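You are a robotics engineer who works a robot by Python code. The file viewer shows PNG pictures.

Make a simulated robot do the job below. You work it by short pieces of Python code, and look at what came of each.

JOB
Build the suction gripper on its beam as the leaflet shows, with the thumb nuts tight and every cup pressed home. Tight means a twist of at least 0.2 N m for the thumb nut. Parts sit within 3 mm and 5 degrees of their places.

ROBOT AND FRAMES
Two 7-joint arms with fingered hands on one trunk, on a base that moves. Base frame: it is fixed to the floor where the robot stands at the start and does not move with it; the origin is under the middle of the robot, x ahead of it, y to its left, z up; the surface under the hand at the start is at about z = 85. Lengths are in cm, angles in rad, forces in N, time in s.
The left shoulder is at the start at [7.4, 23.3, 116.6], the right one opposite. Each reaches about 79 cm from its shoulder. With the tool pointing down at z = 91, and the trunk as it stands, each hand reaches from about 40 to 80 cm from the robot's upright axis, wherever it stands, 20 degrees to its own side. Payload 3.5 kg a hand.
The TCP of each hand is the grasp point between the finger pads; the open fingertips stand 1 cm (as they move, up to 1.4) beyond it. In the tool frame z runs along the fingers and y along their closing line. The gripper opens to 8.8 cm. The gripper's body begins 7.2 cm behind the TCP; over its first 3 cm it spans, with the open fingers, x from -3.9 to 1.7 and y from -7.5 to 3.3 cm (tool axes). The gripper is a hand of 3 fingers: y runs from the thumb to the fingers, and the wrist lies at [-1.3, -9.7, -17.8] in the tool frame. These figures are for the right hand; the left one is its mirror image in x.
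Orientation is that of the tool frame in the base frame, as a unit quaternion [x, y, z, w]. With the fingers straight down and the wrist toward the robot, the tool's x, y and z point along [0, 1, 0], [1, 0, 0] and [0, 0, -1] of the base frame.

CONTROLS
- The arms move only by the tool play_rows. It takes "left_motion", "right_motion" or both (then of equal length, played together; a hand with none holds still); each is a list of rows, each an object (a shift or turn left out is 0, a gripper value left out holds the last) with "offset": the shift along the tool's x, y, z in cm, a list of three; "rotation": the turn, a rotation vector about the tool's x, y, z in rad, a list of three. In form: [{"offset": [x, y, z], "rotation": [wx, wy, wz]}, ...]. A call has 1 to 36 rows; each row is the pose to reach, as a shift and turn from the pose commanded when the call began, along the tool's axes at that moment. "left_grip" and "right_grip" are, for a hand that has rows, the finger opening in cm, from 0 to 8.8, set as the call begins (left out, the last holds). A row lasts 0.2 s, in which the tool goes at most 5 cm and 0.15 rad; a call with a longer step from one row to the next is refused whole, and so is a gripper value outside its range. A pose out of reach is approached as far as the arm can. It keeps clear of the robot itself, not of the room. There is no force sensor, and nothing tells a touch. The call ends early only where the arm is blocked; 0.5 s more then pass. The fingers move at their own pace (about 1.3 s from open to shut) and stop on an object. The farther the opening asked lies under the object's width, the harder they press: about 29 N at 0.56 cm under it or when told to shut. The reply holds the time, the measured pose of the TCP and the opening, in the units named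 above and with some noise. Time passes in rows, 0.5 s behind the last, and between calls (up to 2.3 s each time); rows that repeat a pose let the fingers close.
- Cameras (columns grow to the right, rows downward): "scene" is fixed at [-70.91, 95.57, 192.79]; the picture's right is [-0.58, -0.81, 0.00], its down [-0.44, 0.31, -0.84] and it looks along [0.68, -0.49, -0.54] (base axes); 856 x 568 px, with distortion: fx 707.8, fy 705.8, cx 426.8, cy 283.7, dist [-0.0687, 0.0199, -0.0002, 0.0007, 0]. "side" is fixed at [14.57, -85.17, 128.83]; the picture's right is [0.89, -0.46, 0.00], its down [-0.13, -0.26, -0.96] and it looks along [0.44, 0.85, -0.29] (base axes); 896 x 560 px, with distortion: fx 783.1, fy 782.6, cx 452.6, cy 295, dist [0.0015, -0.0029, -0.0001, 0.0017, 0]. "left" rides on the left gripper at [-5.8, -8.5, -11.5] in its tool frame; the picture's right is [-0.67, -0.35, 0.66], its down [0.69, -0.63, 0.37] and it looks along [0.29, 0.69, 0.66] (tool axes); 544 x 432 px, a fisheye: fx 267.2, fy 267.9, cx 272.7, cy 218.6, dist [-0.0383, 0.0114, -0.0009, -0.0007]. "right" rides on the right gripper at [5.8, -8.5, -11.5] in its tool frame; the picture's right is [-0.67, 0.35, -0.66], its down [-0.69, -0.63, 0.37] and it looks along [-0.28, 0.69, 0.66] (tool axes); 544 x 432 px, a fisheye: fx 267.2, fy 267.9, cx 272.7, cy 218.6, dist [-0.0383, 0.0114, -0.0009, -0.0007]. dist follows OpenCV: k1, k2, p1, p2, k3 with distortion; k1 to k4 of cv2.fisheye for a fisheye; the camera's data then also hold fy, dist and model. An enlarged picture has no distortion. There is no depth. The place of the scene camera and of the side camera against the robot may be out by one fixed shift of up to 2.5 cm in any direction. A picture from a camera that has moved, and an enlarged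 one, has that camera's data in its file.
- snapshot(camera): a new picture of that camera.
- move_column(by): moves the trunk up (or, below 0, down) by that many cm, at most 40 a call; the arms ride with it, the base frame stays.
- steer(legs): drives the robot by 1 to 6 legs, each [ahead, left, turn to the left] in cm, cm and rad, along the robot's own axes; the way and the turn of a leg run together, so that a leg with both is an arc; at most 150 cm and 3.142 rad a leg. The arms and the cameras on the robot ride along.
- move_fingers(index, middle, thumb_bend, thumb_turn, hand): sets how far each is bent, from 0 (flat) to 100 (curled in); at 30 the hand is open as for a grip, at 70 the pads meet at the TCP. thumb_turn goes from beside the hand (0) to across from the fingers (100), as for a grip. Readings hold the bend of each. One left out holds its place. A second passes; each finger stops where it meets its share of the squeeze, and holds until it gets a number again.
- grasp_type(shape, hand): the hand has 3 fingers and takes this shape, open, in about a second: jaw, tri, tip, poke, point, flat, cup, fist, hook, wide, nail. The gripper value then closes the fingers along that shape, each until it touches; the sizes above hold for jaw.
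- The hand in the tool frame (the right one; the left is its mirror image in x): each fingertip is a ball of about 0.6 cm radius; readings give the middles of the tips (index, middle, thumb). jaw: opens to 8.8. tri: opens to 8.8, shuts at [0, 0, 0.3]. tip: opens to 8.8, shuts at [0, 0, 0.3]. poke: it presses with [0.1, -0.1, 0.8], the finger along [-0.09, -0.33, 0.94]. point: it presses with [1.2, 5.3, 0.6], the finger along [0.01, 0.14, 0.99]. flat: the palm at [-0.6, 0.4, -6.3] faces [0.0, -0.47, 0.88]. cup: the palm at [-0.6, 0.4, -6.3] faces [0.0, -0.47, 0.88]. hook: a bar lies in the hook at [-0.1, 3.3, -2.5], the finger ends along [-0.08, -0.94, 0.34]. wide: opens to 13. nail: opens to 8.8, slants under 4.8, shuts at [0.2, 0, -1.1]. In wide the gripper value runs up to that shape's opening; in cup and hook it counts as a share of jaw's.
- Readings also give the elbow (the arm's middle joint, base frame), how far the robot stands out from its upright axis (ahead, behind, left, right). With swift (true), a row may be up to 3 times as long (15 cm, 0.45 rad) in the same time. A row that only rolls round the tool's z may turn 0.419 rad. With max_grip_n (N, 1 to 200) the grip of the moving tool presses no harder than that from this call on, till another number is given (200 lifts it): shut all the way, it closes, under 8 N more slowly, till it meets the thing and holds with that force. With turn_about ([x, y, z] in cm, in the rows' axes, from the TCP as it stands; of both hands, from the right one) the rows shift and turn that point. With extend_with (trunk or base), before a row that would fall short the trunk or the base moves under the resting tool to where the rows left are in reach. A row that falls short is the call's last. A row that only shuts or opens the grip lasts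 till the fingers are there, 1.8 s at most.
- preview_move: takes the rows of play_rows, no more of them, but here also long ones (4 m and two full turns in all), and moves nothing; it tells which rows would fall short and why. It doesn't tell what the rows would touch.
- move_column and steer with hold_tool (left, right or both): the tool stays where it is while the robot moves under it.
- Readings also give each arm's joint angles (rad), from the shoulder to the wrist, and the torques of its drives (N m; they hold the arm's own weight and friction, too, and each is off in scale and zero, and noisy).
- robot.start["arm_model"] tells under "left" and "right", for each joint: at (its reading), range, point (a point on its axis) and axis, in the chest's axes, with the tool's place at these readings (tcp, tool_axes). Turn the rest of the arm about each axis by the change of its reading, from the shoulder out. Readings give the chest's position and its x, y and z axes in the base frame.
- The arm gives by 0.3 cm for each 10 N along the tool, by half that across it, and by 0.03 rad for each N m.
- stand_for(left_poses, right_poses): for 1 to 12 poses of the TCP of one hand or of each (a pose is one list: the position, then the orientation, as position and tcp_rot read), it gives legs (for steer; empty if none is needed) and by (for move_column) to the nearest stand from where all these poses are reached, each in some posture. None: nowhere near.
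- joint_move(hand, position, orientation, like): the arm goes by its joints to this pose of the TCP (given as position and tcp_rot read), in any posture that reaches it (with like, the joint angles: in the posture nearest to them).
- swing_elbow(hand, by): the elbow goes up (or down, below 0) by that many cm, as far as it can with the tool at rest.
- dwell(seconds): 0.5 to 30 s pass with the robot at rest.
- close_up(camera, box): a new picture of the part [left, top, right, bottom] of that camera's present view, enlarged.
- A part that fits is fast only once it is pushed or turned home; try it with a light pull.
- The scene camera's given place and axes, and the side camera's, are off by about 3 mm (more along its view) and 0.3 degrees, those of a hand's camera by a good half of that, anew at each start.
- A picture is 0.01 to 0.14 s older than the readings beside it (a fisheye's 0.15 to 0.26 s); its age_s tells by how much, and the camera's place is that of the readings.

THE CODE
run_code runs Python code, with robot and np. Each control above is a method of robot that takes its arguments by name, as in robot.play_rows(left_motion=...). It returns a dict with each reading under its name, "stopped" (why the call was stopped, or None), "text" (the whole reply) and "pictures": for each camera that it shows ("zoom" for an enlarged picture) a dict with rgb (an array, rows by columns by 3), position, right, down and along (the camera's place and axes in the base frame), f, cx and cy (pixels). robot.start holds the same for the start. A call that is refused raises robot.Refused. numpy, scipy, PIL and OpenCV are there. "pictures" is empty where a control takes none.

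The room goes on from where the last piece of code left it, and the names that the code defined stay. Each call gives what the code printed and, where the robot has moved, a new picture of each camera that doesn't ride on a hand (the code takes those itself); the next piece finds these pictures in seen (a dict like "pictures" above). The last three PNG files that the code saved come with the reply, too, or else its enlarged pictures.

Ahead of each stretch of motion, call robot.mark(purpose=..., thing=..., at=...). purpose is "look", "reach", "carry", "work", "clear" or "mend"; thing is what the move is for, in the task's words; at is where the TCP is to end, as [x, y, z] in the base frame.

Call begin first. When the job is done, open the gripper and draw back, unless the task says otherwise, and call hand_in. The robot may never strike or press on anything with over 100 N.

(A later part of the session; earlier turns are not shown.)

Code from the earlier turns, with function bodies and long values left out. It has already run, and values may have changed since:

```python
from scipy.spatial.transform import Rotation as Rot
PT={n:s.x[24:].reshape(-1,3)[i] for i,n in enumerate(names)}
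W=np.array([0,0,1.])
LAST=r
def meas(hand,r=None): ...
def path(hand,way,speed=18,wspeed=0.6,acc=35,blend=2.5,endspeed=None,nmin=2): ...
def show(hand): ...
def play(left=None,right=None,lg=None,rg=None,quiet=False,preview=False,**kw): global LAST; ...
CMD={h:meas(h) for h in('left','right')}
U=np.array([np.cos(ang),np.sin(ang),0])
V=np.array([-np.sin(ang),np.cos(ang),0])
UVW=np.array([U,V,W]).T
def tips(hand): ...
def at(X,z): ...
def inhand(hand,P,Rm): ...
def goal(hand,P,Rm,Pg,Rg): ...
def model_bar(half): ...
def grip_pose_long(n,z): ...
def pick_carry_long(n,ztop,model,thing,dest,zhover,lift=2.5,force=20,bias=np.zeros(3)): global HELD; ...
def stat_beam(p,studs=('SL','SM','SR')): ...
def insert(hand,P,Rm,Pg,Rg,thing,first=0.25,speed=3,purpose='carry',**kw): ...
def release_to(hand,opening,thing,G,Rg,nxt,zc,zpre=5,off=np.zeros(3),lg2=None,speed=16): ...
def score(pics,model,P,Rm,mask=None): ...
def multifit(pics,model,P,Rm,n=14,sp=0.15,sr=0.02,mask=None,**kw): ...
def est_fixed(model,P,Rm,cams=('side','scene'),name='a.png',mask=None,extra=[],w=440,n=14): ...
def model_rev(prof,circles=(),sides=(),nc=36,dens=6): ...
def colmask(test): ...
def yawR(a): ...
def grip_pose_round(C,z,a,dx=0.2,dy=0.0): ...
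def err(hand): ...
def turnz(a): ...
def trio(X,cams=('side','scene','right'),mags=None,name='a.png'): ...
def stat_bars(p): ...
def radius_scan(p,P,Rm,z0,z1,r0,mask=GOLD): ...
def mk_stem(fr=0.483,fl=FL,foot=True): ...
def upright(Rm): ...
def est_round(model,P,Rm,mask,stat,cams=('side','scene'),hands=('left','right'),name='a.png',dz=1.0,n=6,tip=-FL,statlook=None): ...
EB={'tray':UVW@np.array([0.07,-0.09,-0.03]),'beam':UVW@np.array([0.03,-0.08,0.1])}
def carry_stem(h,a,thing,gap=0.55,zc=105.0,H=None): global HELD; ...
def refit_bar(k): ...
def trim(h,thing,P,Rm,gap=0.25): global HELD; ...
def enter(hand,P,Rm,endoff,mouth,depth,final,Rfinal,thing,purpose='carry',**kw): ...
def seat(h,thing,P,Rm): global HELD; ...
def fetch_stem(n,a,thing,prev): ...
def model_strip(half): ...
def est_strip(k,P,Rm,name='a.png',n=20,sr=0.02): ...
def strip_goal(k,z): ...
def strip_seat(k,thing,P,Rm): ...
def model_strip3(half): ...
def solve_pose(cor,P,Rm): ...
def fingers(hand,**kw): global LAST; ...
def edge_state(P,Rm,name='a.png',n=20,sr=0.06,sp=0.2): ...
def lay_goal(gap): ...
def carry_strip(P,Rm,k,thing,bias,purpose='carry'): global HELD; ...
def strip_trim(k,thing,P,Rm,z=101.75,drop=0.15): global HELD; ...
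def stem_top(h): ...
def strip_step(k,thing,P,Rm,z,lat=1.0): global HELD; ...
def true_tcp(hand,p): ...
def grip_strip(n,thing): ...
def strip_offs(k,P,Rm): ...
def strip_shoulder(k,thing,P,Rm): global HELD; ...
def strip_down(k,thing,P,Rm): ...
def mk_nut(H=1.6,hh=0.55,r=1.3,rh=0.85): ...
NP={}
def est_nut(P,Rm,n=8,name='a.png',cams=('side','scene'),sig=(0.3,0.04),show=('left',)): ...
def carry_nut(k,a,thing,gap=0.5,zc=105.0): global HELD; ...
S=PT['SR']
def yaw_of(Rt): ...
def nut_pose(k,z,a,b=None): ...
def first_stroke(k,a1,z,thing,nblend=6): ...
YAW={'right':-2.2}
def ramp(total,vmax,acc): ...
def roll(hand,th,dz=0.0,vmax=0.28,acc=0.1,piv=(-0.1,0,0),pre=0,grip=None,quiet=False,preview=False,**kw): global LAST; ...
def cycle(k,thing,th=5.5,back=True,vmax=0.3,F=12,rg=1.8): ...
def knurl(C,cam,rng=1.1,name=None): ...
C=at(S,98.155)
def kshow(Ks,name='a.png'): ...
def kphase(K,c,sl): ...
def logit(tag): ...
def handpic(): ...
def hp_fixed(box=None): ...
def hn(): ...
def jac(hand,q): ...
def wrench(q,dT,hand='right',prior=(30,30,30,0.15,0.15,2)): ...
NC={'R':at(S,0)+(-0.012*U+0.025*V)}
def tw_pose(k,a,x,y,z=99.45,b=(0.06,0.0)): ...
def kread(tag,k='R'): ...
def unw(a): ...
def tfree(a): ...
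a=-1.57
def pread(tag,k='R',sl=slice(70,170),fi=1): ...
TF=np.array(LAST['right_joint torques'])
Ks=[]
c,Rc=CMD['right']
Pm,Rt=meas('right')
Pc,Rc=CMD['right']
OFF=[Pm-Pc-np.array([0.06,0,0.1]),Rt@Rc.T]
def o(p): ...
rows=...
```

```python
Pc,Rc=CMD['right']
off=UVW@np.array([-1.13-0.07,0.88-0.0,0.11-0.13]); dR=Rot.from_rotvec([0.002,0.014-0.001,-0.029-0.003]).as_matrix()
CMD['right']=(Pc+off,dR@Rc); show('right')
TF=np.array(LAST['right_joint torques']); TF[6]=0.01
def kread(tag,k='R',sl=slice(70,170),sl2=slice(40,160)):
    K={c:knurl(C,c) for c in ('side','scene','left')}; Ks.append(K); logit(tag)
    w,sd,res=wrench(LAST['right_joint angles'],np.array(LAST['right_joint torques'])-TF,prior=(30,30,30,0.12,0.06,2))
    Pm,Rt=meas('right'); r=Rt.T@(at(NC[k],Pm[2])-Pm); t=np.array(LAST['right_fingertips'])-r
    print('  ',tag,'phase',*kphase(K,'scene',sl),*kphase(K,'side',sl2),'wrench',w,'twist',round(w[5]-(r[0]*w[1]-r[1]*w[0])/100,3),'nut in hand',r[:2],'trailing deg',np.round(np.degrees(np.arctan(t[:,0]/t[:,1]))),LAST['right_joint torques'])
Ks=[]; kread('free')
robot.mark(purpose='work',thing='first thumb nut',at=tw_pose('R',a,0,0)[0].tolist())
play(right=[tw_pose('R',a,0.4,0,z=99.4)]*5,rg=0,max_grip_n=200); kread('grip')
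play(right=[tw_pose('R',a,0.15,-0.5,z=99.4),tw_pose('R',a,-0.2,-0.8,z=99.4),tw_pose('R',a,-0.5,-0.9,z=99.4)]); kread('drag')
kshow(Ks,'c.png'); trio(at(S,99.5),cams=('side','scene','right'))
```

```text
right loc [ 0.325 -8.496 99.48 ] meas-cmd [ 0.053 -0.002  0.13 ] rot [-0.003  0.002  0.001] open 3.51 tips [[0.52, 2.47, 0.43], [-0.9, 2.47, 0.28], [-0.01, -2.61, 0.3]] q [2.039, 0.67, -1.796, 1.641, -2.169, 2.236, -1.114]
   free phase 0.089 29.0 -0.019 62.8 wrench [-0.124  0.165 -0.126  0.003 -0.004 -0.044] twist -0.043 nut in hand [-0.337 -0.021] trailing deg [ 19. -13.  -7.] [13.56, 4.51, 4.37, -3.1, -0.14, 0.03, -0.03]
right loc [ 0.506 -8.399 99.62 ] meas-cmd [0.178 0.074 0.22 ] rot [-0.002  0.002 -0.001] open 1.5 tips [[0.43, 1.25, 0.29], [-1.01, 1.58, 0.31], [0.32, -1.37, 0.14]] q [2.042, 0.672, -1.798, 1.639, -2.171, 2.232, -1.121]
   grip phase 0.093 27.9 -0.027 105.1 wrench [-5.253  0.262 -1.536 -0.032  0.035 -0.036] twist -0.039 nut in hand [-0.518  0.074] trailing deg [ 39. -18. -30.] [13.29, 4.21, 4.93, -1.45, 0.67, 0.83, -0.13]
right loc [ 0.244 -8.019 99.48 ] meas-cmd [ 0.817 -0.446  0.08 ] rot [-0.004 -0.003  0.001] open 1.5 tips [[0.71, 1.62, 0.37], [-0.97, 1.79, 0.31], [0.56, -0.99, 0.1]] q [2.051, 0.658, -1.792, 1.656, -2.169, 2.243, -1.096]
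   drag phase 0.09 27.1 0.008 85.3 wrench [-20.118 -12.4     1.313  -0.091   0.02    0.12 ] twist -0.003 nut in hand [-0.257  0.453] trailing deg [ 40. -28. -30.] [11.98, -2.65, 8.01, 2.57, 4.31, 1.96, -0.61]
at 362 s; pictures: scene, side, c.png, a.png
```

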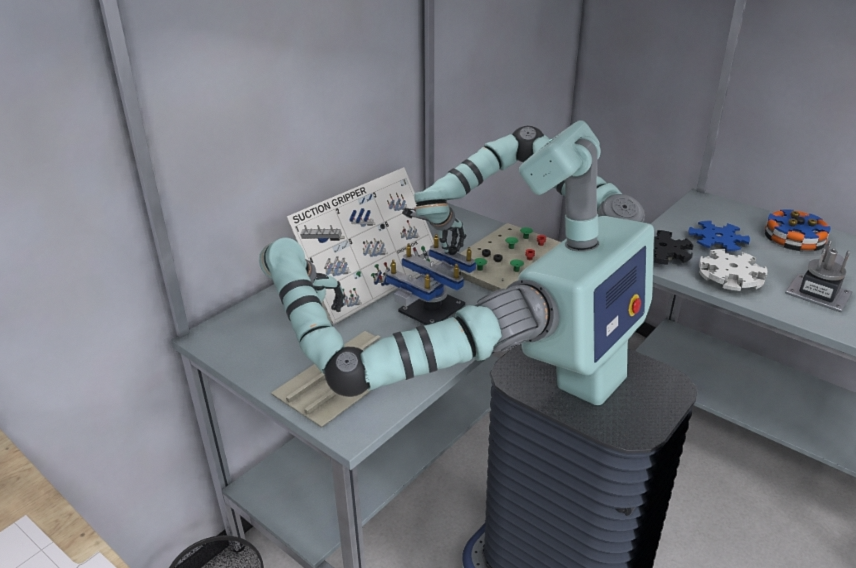

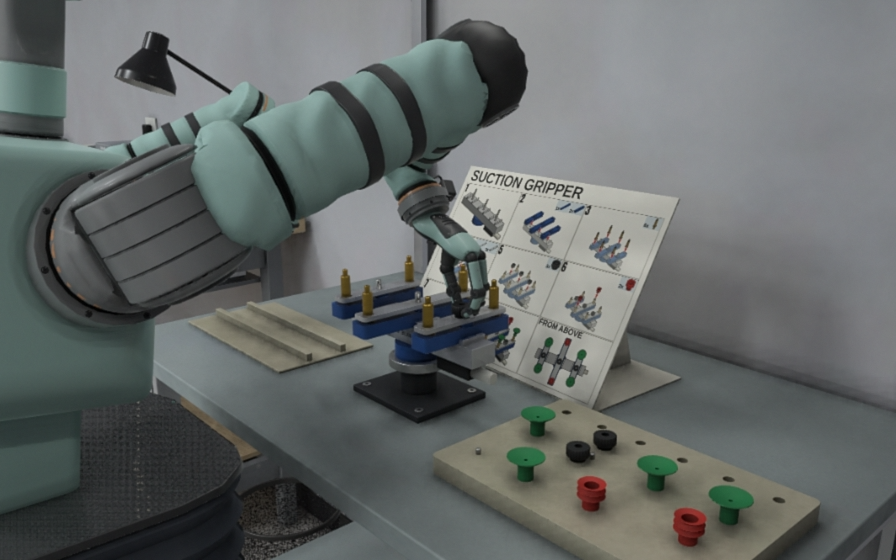

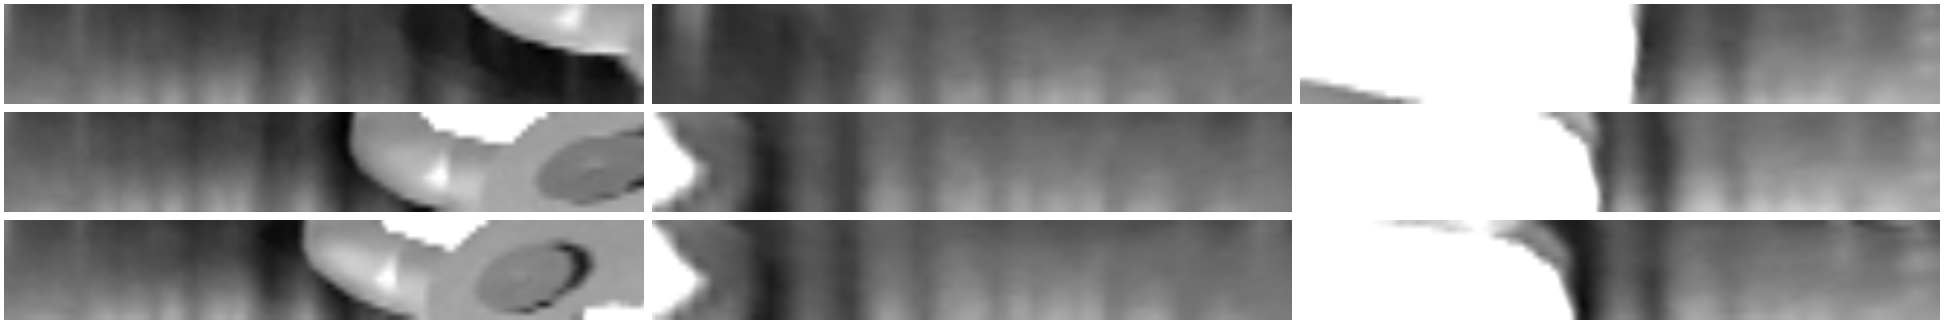

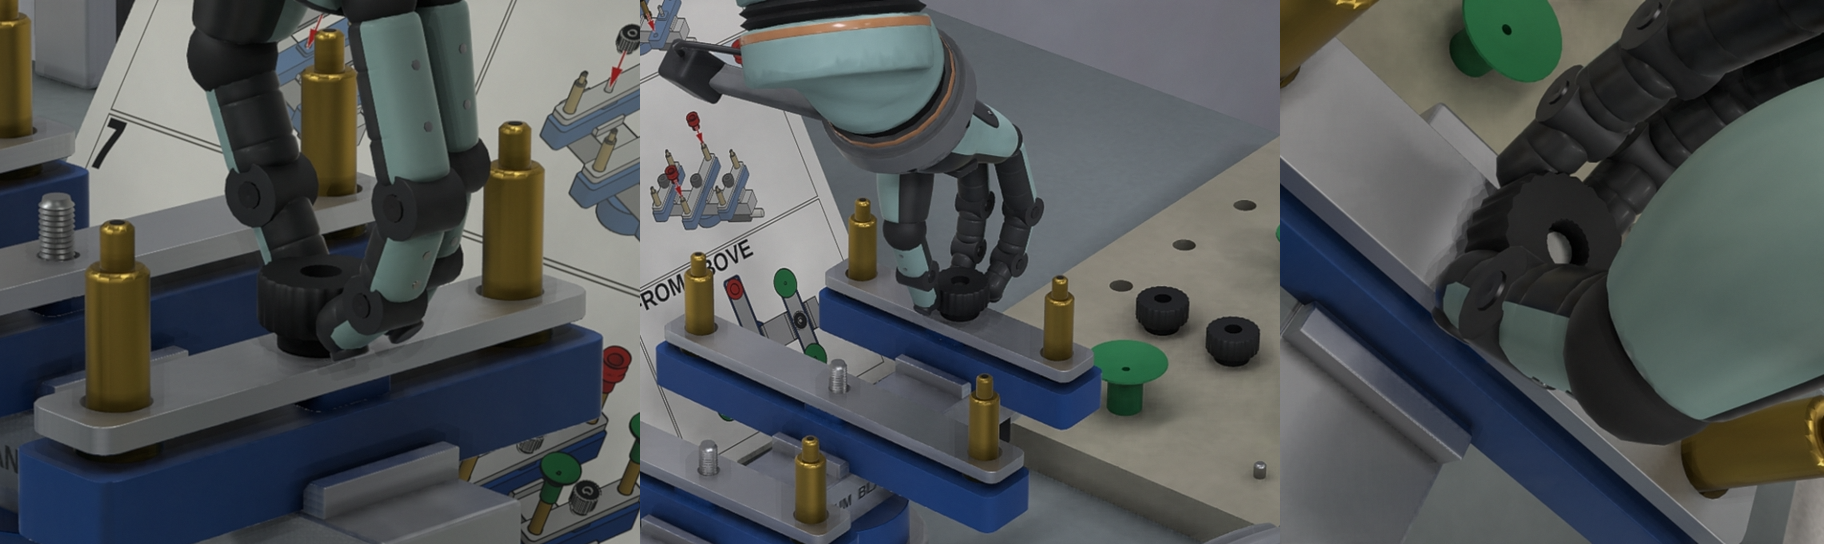

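```python
TF0=TF.copy()
def setTF(a_):
    global TF
    TF=tfree(a_)-tfree(-1.57)*np.clip((a_+2.1)/0.53,0,1)+TF0*np.clip((a_+2.1)/0.53,0,1); TF[6]=0.0
robot.mark(purpose='work',thing='first thumb nut',at=tw_pose('R',a,0,0)[0].tolist())
for a1 in (-1.97,-2.27,-2.52):
    a0=yaw_of(CMD['right'][1]); n=int(np.ceil((a0-a1)/0.11))
    play(right=[tw_pose('R',a0+(a1-a0)*(i+1)/n,-0.5,-1.2,z=99.42) for i in range(n)]); setTF(a1); kread('turn',sl=slice(50,150))
    if LAST['stopped']: break
kshow(Ks,'c.png'); trio(at(S,99.5),cams=('side','scene','right'))
```

```text
right loc [ 0.619 -7.974 99.63 ] meas-cmd [ 0.684 -0.8    0.21 ] rot [-0.009 -0.008  0.015] open 1.55 tips [[0.74, 1.63, 0.47], [-0.98, 2.17, 0.45], [0.0, -0.8, 0.15]] q [2.021, 0.602, -1.782, 1.456, -2.096, 2.4, -0.963]
   turn phase 0.082 45.8 -0.059 84.9 wrench [-22.087 -10.017  -0.701   0.044  -0.021   0.36 ] twist 0.165 nut in hand [-0.396  0.7  ] trailing deg [ 51. -22. -15.] [13.76, -3.54, 10.35, 1.12, 4.52, 2.32, -0.48]
right loc [ 0.899 -8.203 99.49 ] meas-cmd [ 0.581 -0.97   0.07 ] rot [-0.013 -0.002  0.018] open 1.53 tips [[0.87, 1.41, 0.33], [-0.96, 2.35, 0.45], [-0.5, -0.66, -0.04]] q [1.981, 0.585, -1.77, 1.318, -2.033, 2.478, -0.836]
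   turn phase 0.083 43.1 -0.09 41.4 wrench [-22.769  -4.557  -0.813   0.101  -0.055   0.401] twist 0.198 nut in hand [-0.537  0.784] trailing deg [ 66. -15.  -1.] [14.75, -3.19, 10.12, 0.87, 4.58, 2.52, -0.43]
right loc [ 1.174 -8.534 99.6  ] meas-cmd [ 0.561 -1.166  0.18 ] rot [-0.008 -0.002  0.014] open 1.58 tips [[0.79, 1.04, 0.31], [-0.96, 2.49, 0.49], [-0.31, -0.6, -0.01]] q [1.934, 0.597, -1.728, 1.232, -1.986, 2.52, -0.689]
   turn phase 0.085 42.3 -0.055 120.1 wrench [-28.685  -3.487   0.963   0.023  -0.045   0.418] twist 0.129 nut in hand [-0.752  0.918] trailing deg [ 85.  -8. -16.] [15.38, -6.29, 11.43, 1.59, 5.36, 2.69, -0.59]
at 366 s; pictures: scene, side, c.png, a.png
```

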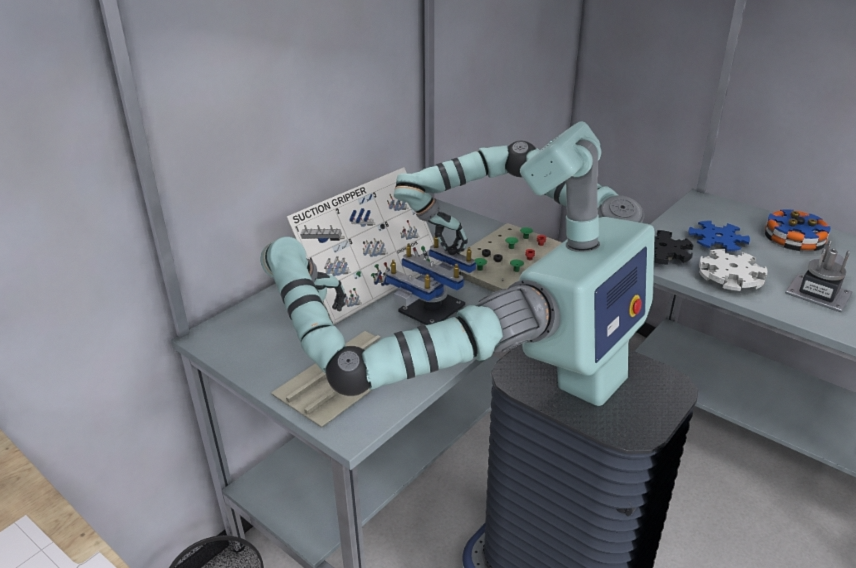

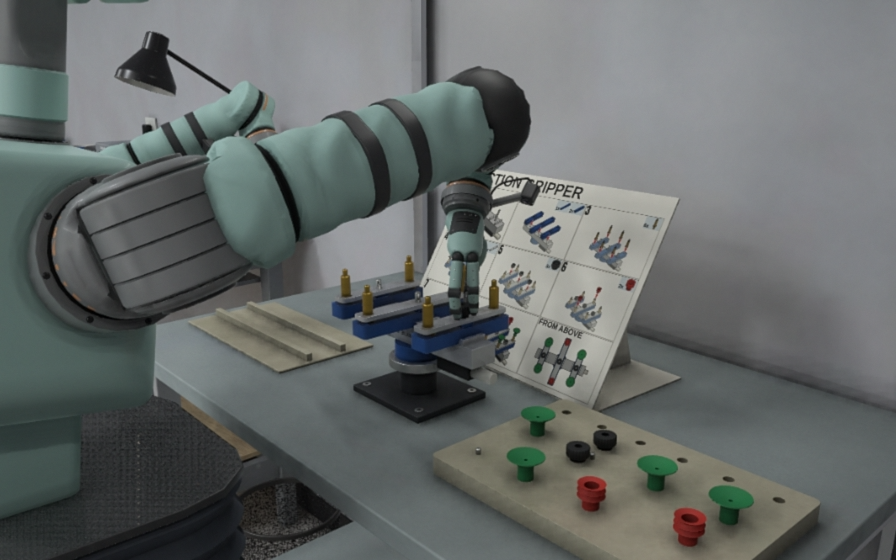

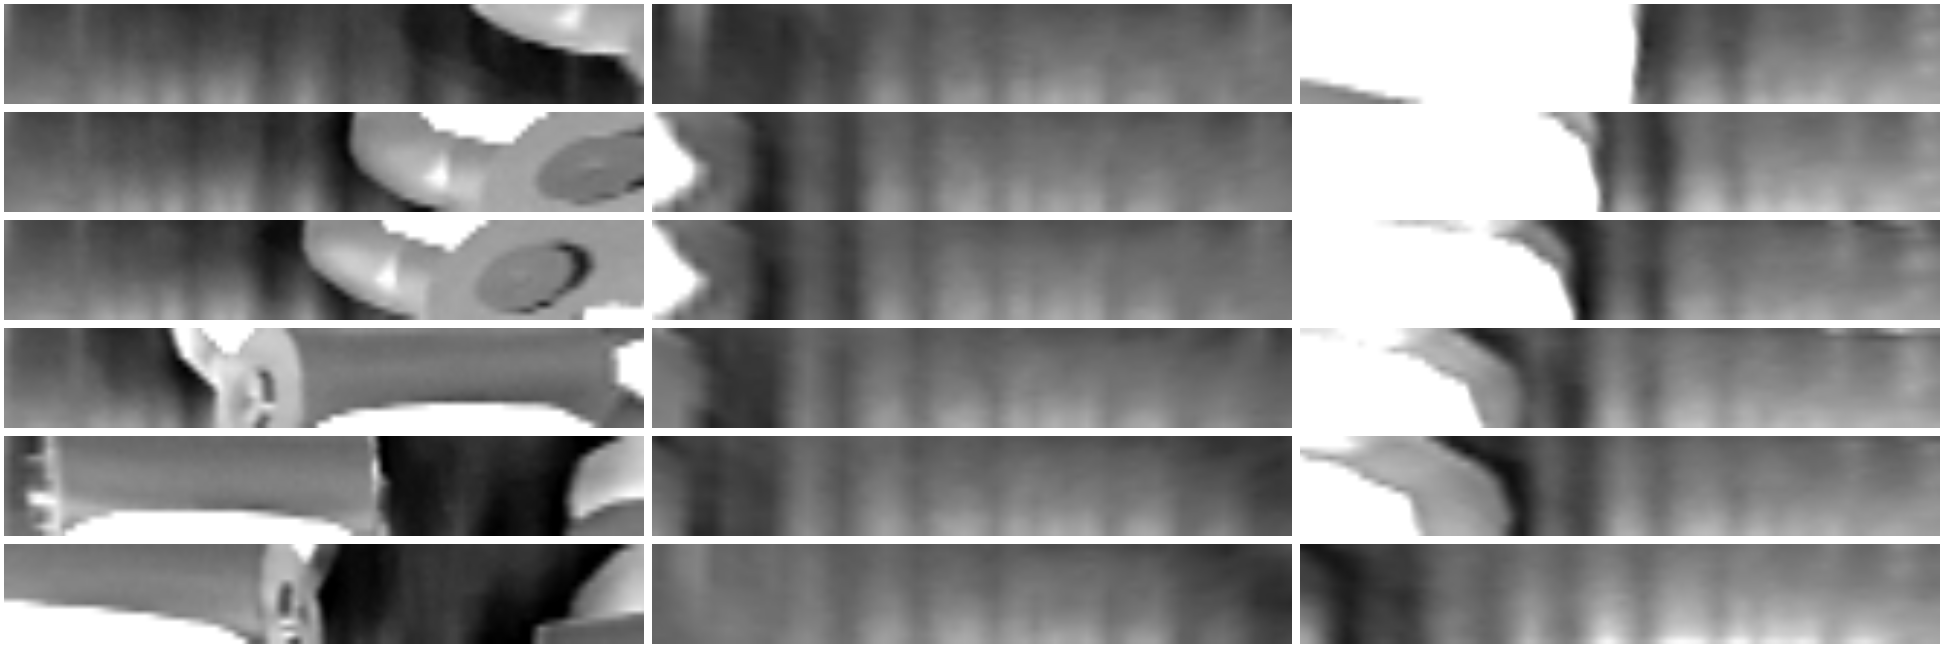

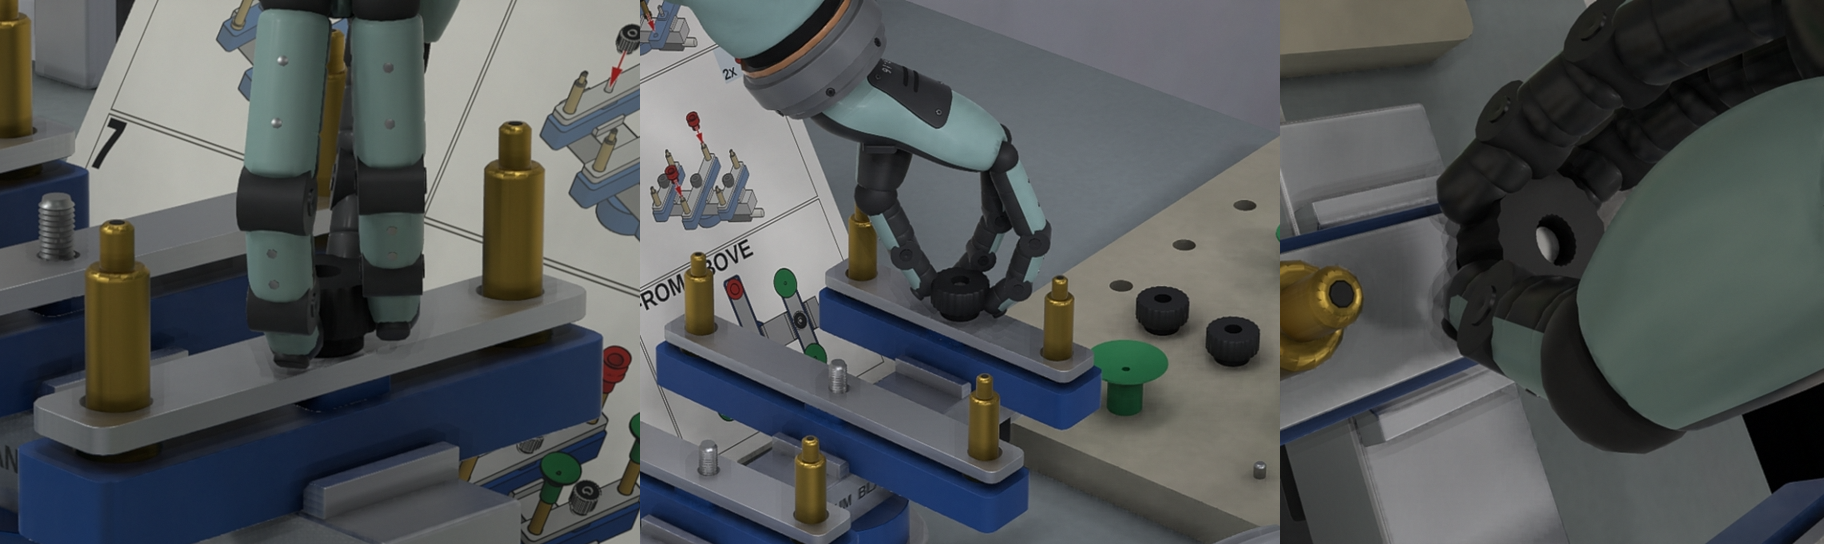

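```python
a=-2.52
robot.mark(purpose='clear',thing='first thumb nut',at=at(S,105).tolist())
play(right=[tw_pose('R',a,0.0,-0.7),tw_pose('R',a,0.2,-0.2),tw_pose('R',a,0.1,0)],rg=3.6); kread('free',sl=slice(50,150))
P,Rm=est_nut(at(S,98.15),UVW,n=4,name=None)
G,Rg=grip_pose_round(NP['N3'],88.42,-0.5,dx=0.1,dy=-0.03); Gc=G-EB['tray']
c=CMD['right'][0]
pp=path('right',[(at(c,105),CMD['right'][1]@turnz(-0.2),2.5),(at(Gc,103)+4*V,Rg@turnz(0.35),7),(Gc+[0,0,5],Rg,3),(Gc,Rg)],speed=16,wspeed=0.7,acc=30,endspeed=12)
r=play(right=pp,preview=True); assert 'every row' in r['text']
robot.mark(purpose='reach',thing='second thumb nut',at=G.tolist())
play(right=pp,rg=3.3)
print((meas('right')[0]-G)@UVW,[ (t-NP['N3'])@UVW for t in tips('right')])
trio(NP['N3']+W*1.5)
```

```text
right loc [-0.02  -8.353 99.73 ] meas-cmd [-0.006  0.202  0.28 ] rot [-0.001 -0.002  0.009] open 3.54 tips [[0.79, 2.15, 0.33], [-1.0, 3.06, 0.42], [-0.16, -1.93, 0.13]] q [1.918, 0.637, -1.7, 1.292, -1.976, 2.506, -0.642]
   free phase 0.089 43.1 0.002 207.9 wrench [ 0.373  0.804  0.797 -0.023 -0.062  0.035] twist 0.034 nut in hand [0.102 0.064] trailing deg [ 18. -20.   7.] [13.9, 4.29, 4.45, -3.11, 0.05, 0.26, -0.01]
  fit inliers [('side', 52, 115), ('scene', 92, 109)] sd [0.017 0.022 0.01  0.012 0.011 0.04 ]
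 nut [-0.02  -8.476 98.117] tilt [ 0.026 -0.011]
21 rows: every row is in reach
right fingertips at the last pose, as now bent (base frame): [[69.1, -21.3, 88.4], [69.7, -23.3, 88.3], [64.9, -21.2, 88.6]]
right loc [  3.126 -28.693  88.71 ] meas-cmd [ 0.101 -0.083  0.325] rot [-0.002 -0.001  0.006] open 3.18 tips [[0.55, 2.19, 0.26], [-0.9, 2.32, 0.34], [0.0, -2.3, 0.37]] q [1.717, 1.361, -1.963, 2.023, -2.663, 1.216, -1.609]
[ 0.038 -0.025  0.29 ] [array([ 2.248, -0.477,  1.413]), array([ 1.676, -1.815,  1.335]), array([-1.966,  1.167,  1.297])]
at 372 s; pictures: scene, side, a.png
```

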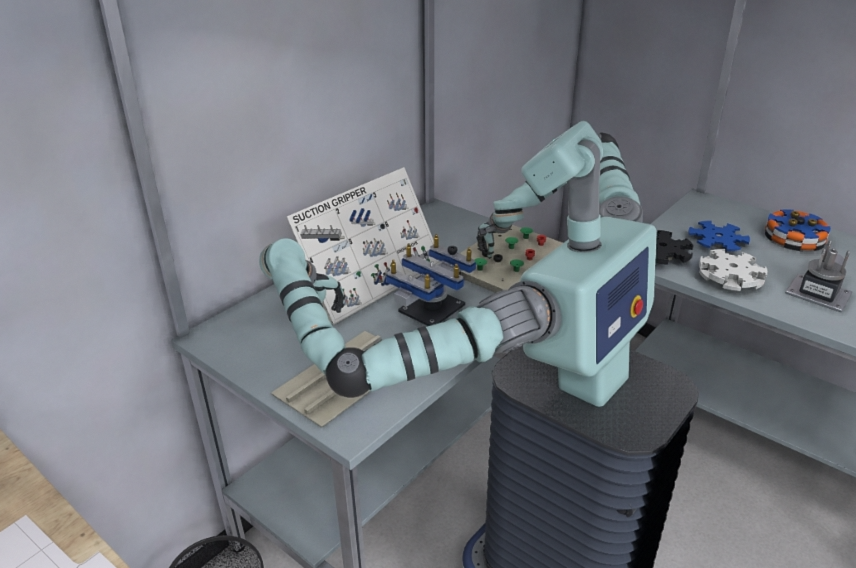

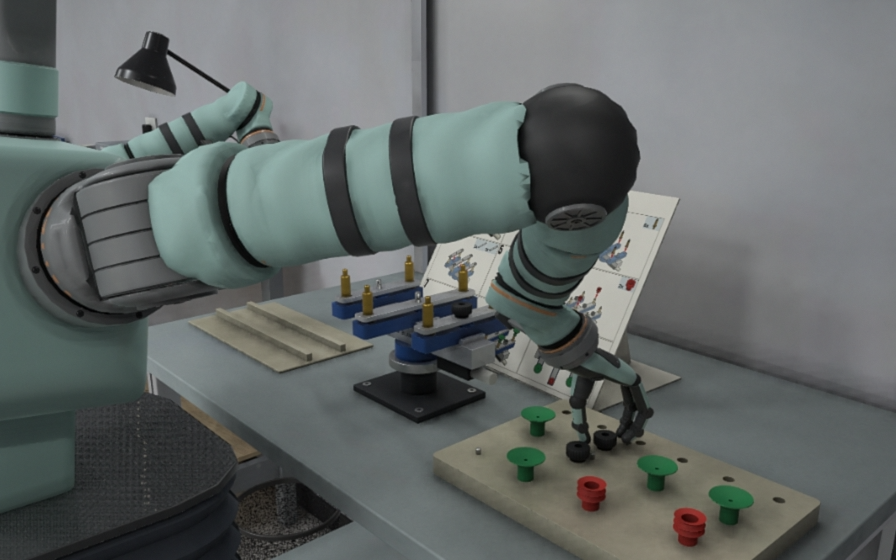

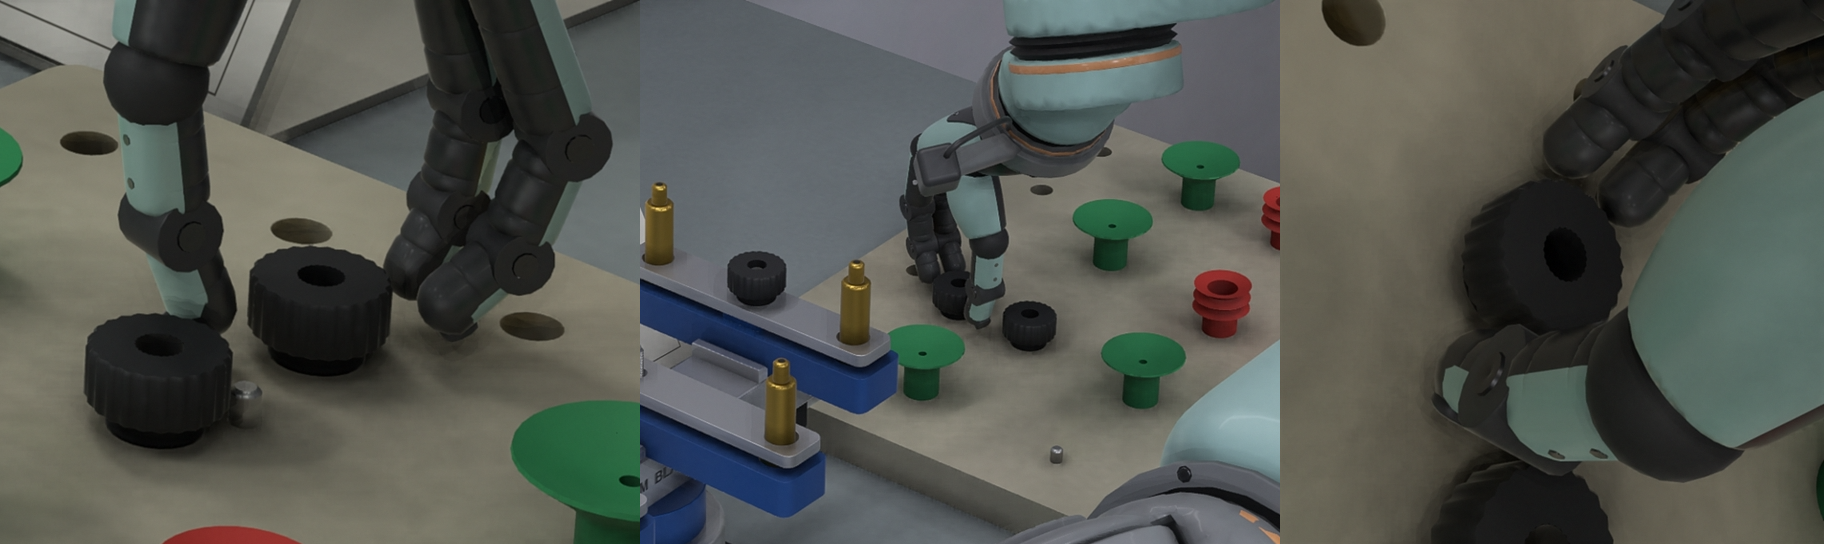

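```python
CMD['right']=(CMD['right'][0]+0.15*W+0.05*V*0,CMD['right'][1])
c,Rc=CMD['right']
robot.mark(purpose='reach',thing='second thumb nut',at=G.tolist())
play(right=[(c-0.28*W,Rc)]*4,rg=1.8,max_grip_n=12)
print([ (t-NP['N3'])@UVW for t in tips('right')])
assert 1.7<LAST['right_opening']<2.4
P,Rm=carry_nut('M',0.7,'second thumb nut',gap=0.55)
```

```text
right loc [  3.16  -28.681  88.39 ] meas-cmd [ 0.136 -0.071  0.135] rot [-0.002 -0.001  0.006] open 2.24 tips [[0.47, 1.58, 0.32], [-0.86, 1.69, 0.37], [0.03, -1.51, 0.22]] q [1.71, 1.356, -1.962, 2.018, -2.667, 1.213, -1.604]
[array([ 1.708, -0.246,  1.032]), array([ 1.174, -1.47 ,  0.984]), array([-1.222,  0.831,  1.128])]
20 rows: every row is in reach
right fingertips at the last pose, as now bent (base frame): [[56.9, 7.0, 101.0], [58.1, 6.3, 101.0], [55.5, 4.2, 101.1]]
right loc [ -0.075   0.123 101.19 ] meas-cmd [ 0.056  0.012 -0.005] rot [-0.002  0.001  0.007] open 2.05 tips [[0.44, 1.47, 0.21], [-0.88, 1.62, 0.3], [0.05, -1.53, 0.25]] q [1.991, 1.012, -1.707, 2.033, -2.049, 0.885, -2.452]
  fit inliers [('side', 51, 115), ('scene', 81, 108)] sd [0.023 0.025 0.01  0.011 0.013 0.04 ]
 nut [ 0.144 -0.042 99.874] tilt [0.032 0.021]
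 nut - stud [ 0.144 -0.042  0.432]
[-0.267  0.062  1.316]
at 378 s; pictures: scene, side, a.png
```

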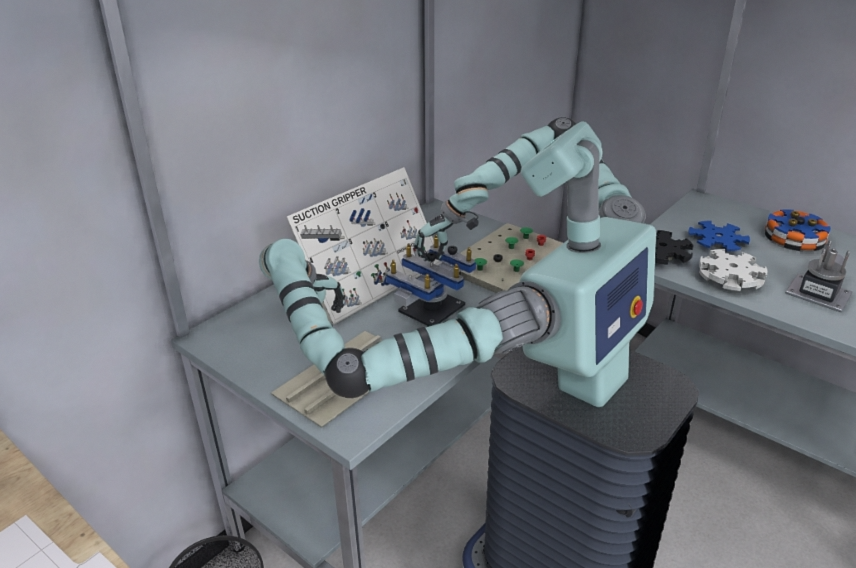

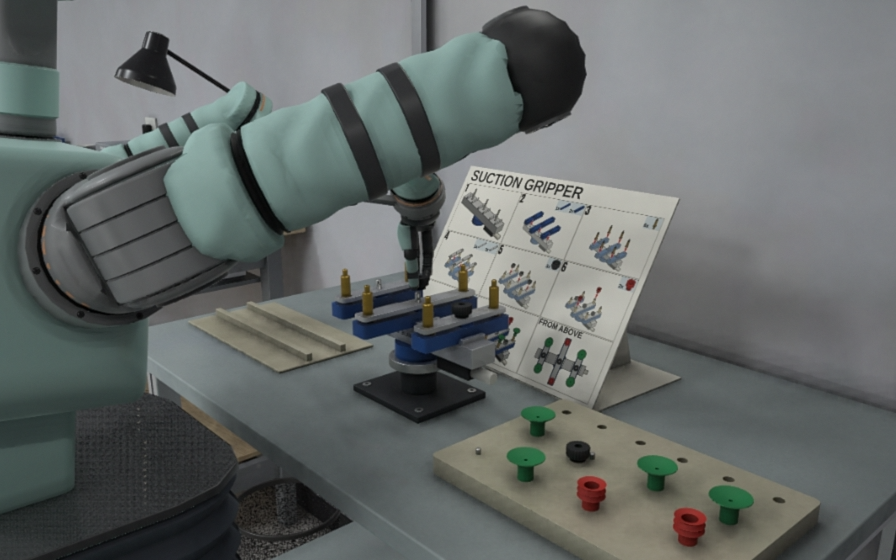

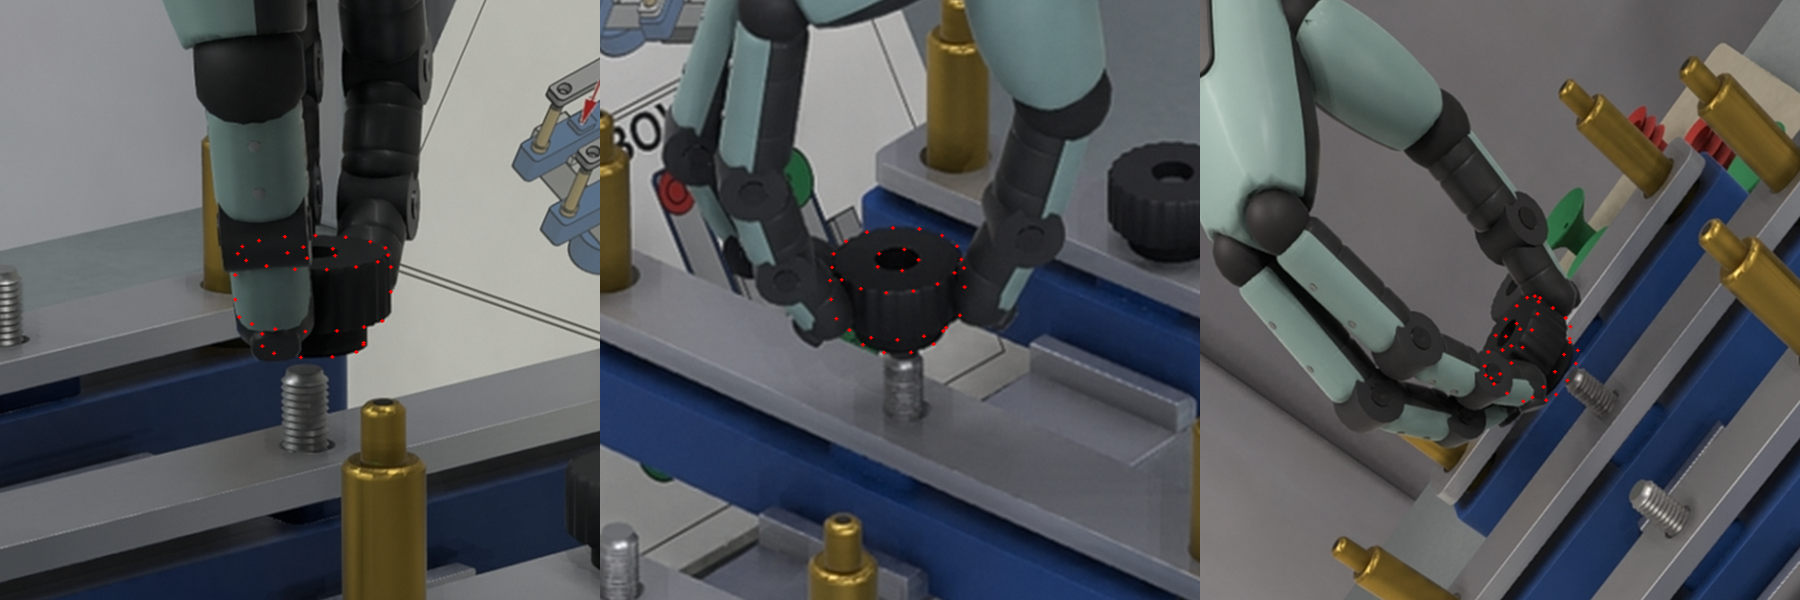

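```python
S=PT['SM']
insert('right',P,Rm,at(S,99.2),Rm,'second thumb nut',first=0.2,speed=2)
P,Rm=est_nut(at(S,99.25),UVW); print((P-S)@UVW, inhand('right',P,Rm)[0],LAST['right_joint torques'])
```

```text
right loc [ -0.275   0.186 100.68 ] meas-cmd [0.    0.033 0.159] rot [-0.002  0.001  0.007] open 2.04 tips [[0.44, 1.47, 0.21], [-0.88, 1.62, 0.3], [0.0, -1.53, 0.2]] q [1.983, 1.005, -1.709, 2.037, -2.07, 0.881, -2.433]
  fit inliers [('side', 53, 115), ('scene', 81, 109)] sd [0.023 0.025 0.01  0.011 0.013 0.04 ]
 nut [ 0.055  0.016 99.351] tilt [0.035 0.011]
[ 0.055  0.016 -0.091] [-0.343  0.143  1.328] [11.78, 2.88, 5.5, -2.61, -0.26, -0.31, 0.02]
at 379 s; pictures: scene, side, a.png
```

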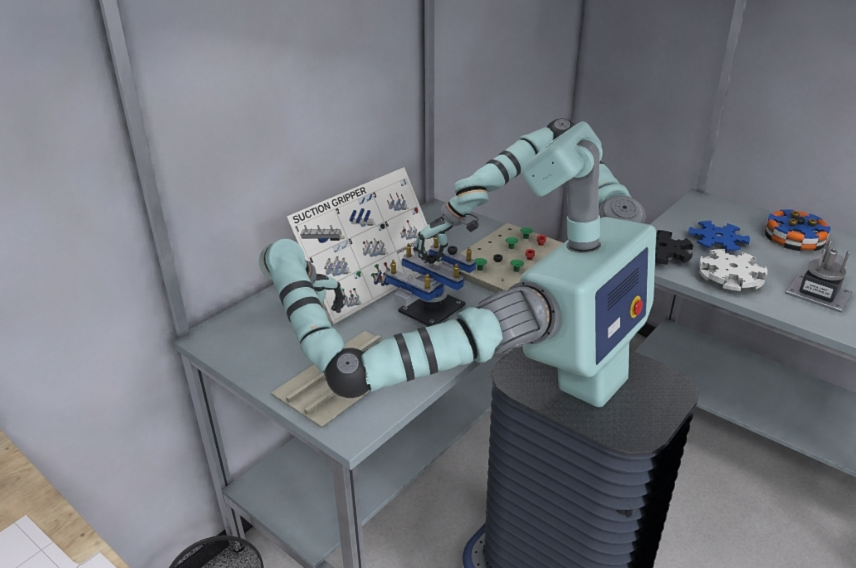

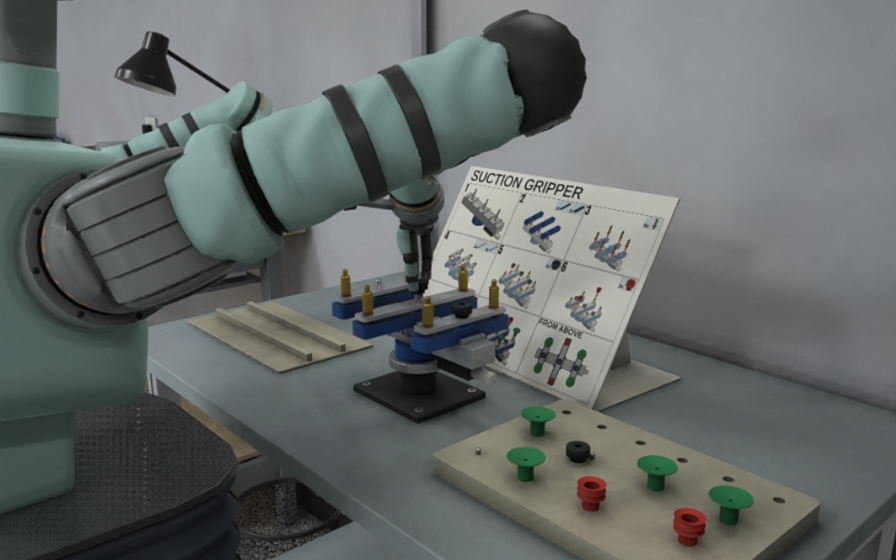

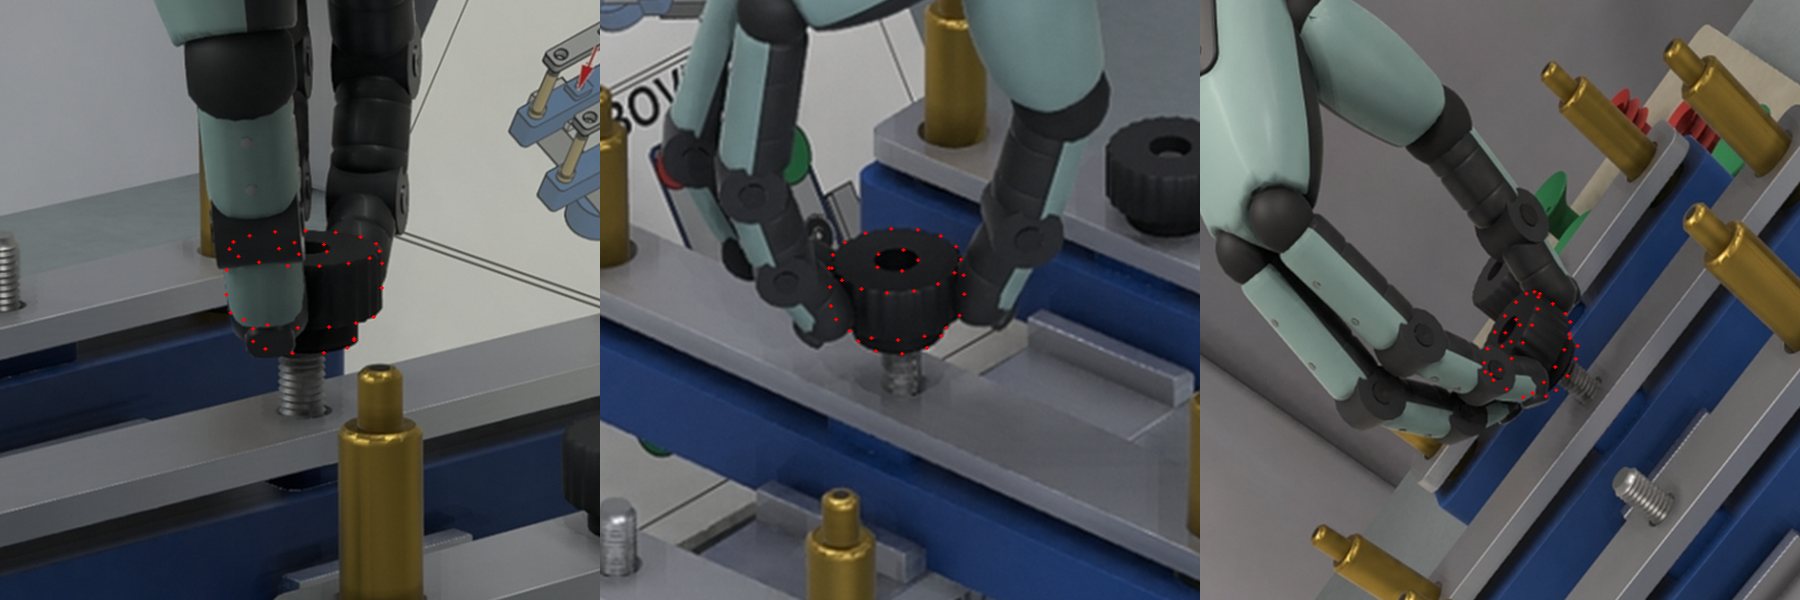

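```python
c,Rc=CMD['right']; d=-0.03*U-0.98*W
robot.mark(purpose='carry',thing='second thumb nut',at=(c+d).tolist())
play(right=[(c+d*t,Rc) for t in (0.2,0.5,0.8,1)])
P,Rm=est_nut(at(S,98.65),UVW); print((P-S)@UVW, inhand('right',P,Rm)[0],LAST['right_joint torques'])
YAW['right']=0.7
r=roll('right',5.8,preview=True)
```

```text
right loc [-0.296  0.305 99.91 ] meas-cmd [0.01  0.152 0.369] rot [-0.     0.     0.007] open 2.05 tips [[0.44, 1.47, 0.21], [-0.9, 1.59, 0.19], [0.0, -1.53, 0.2]] q [1.963, 1.0, -1.714, 2.042, -2.107, 0.874, -2.407]
  fit inliers [('side', 48, 115), ('scene', 81, 109)] sd [0.023 0.024 0.01  0.011 0.014 0.04 ]
 nut [-0.011  0.02  98.641] tilt [0.01 0.  ]
[-0.011  0.02  -0.801] [-0.401  0.031  1.269] [8.98, 2.42, 3.28, -1.7, 0.17, 0.17, -0.05]
24 every row is in reach
right fingertips at the last pose, as now bent (base frame): [[55.9, 6.9, 99.3], [57.3, 6.9, 99.4], [56.0, 3.9, 99.4]]
at 380 s; pictures: scene, side, a.png
```

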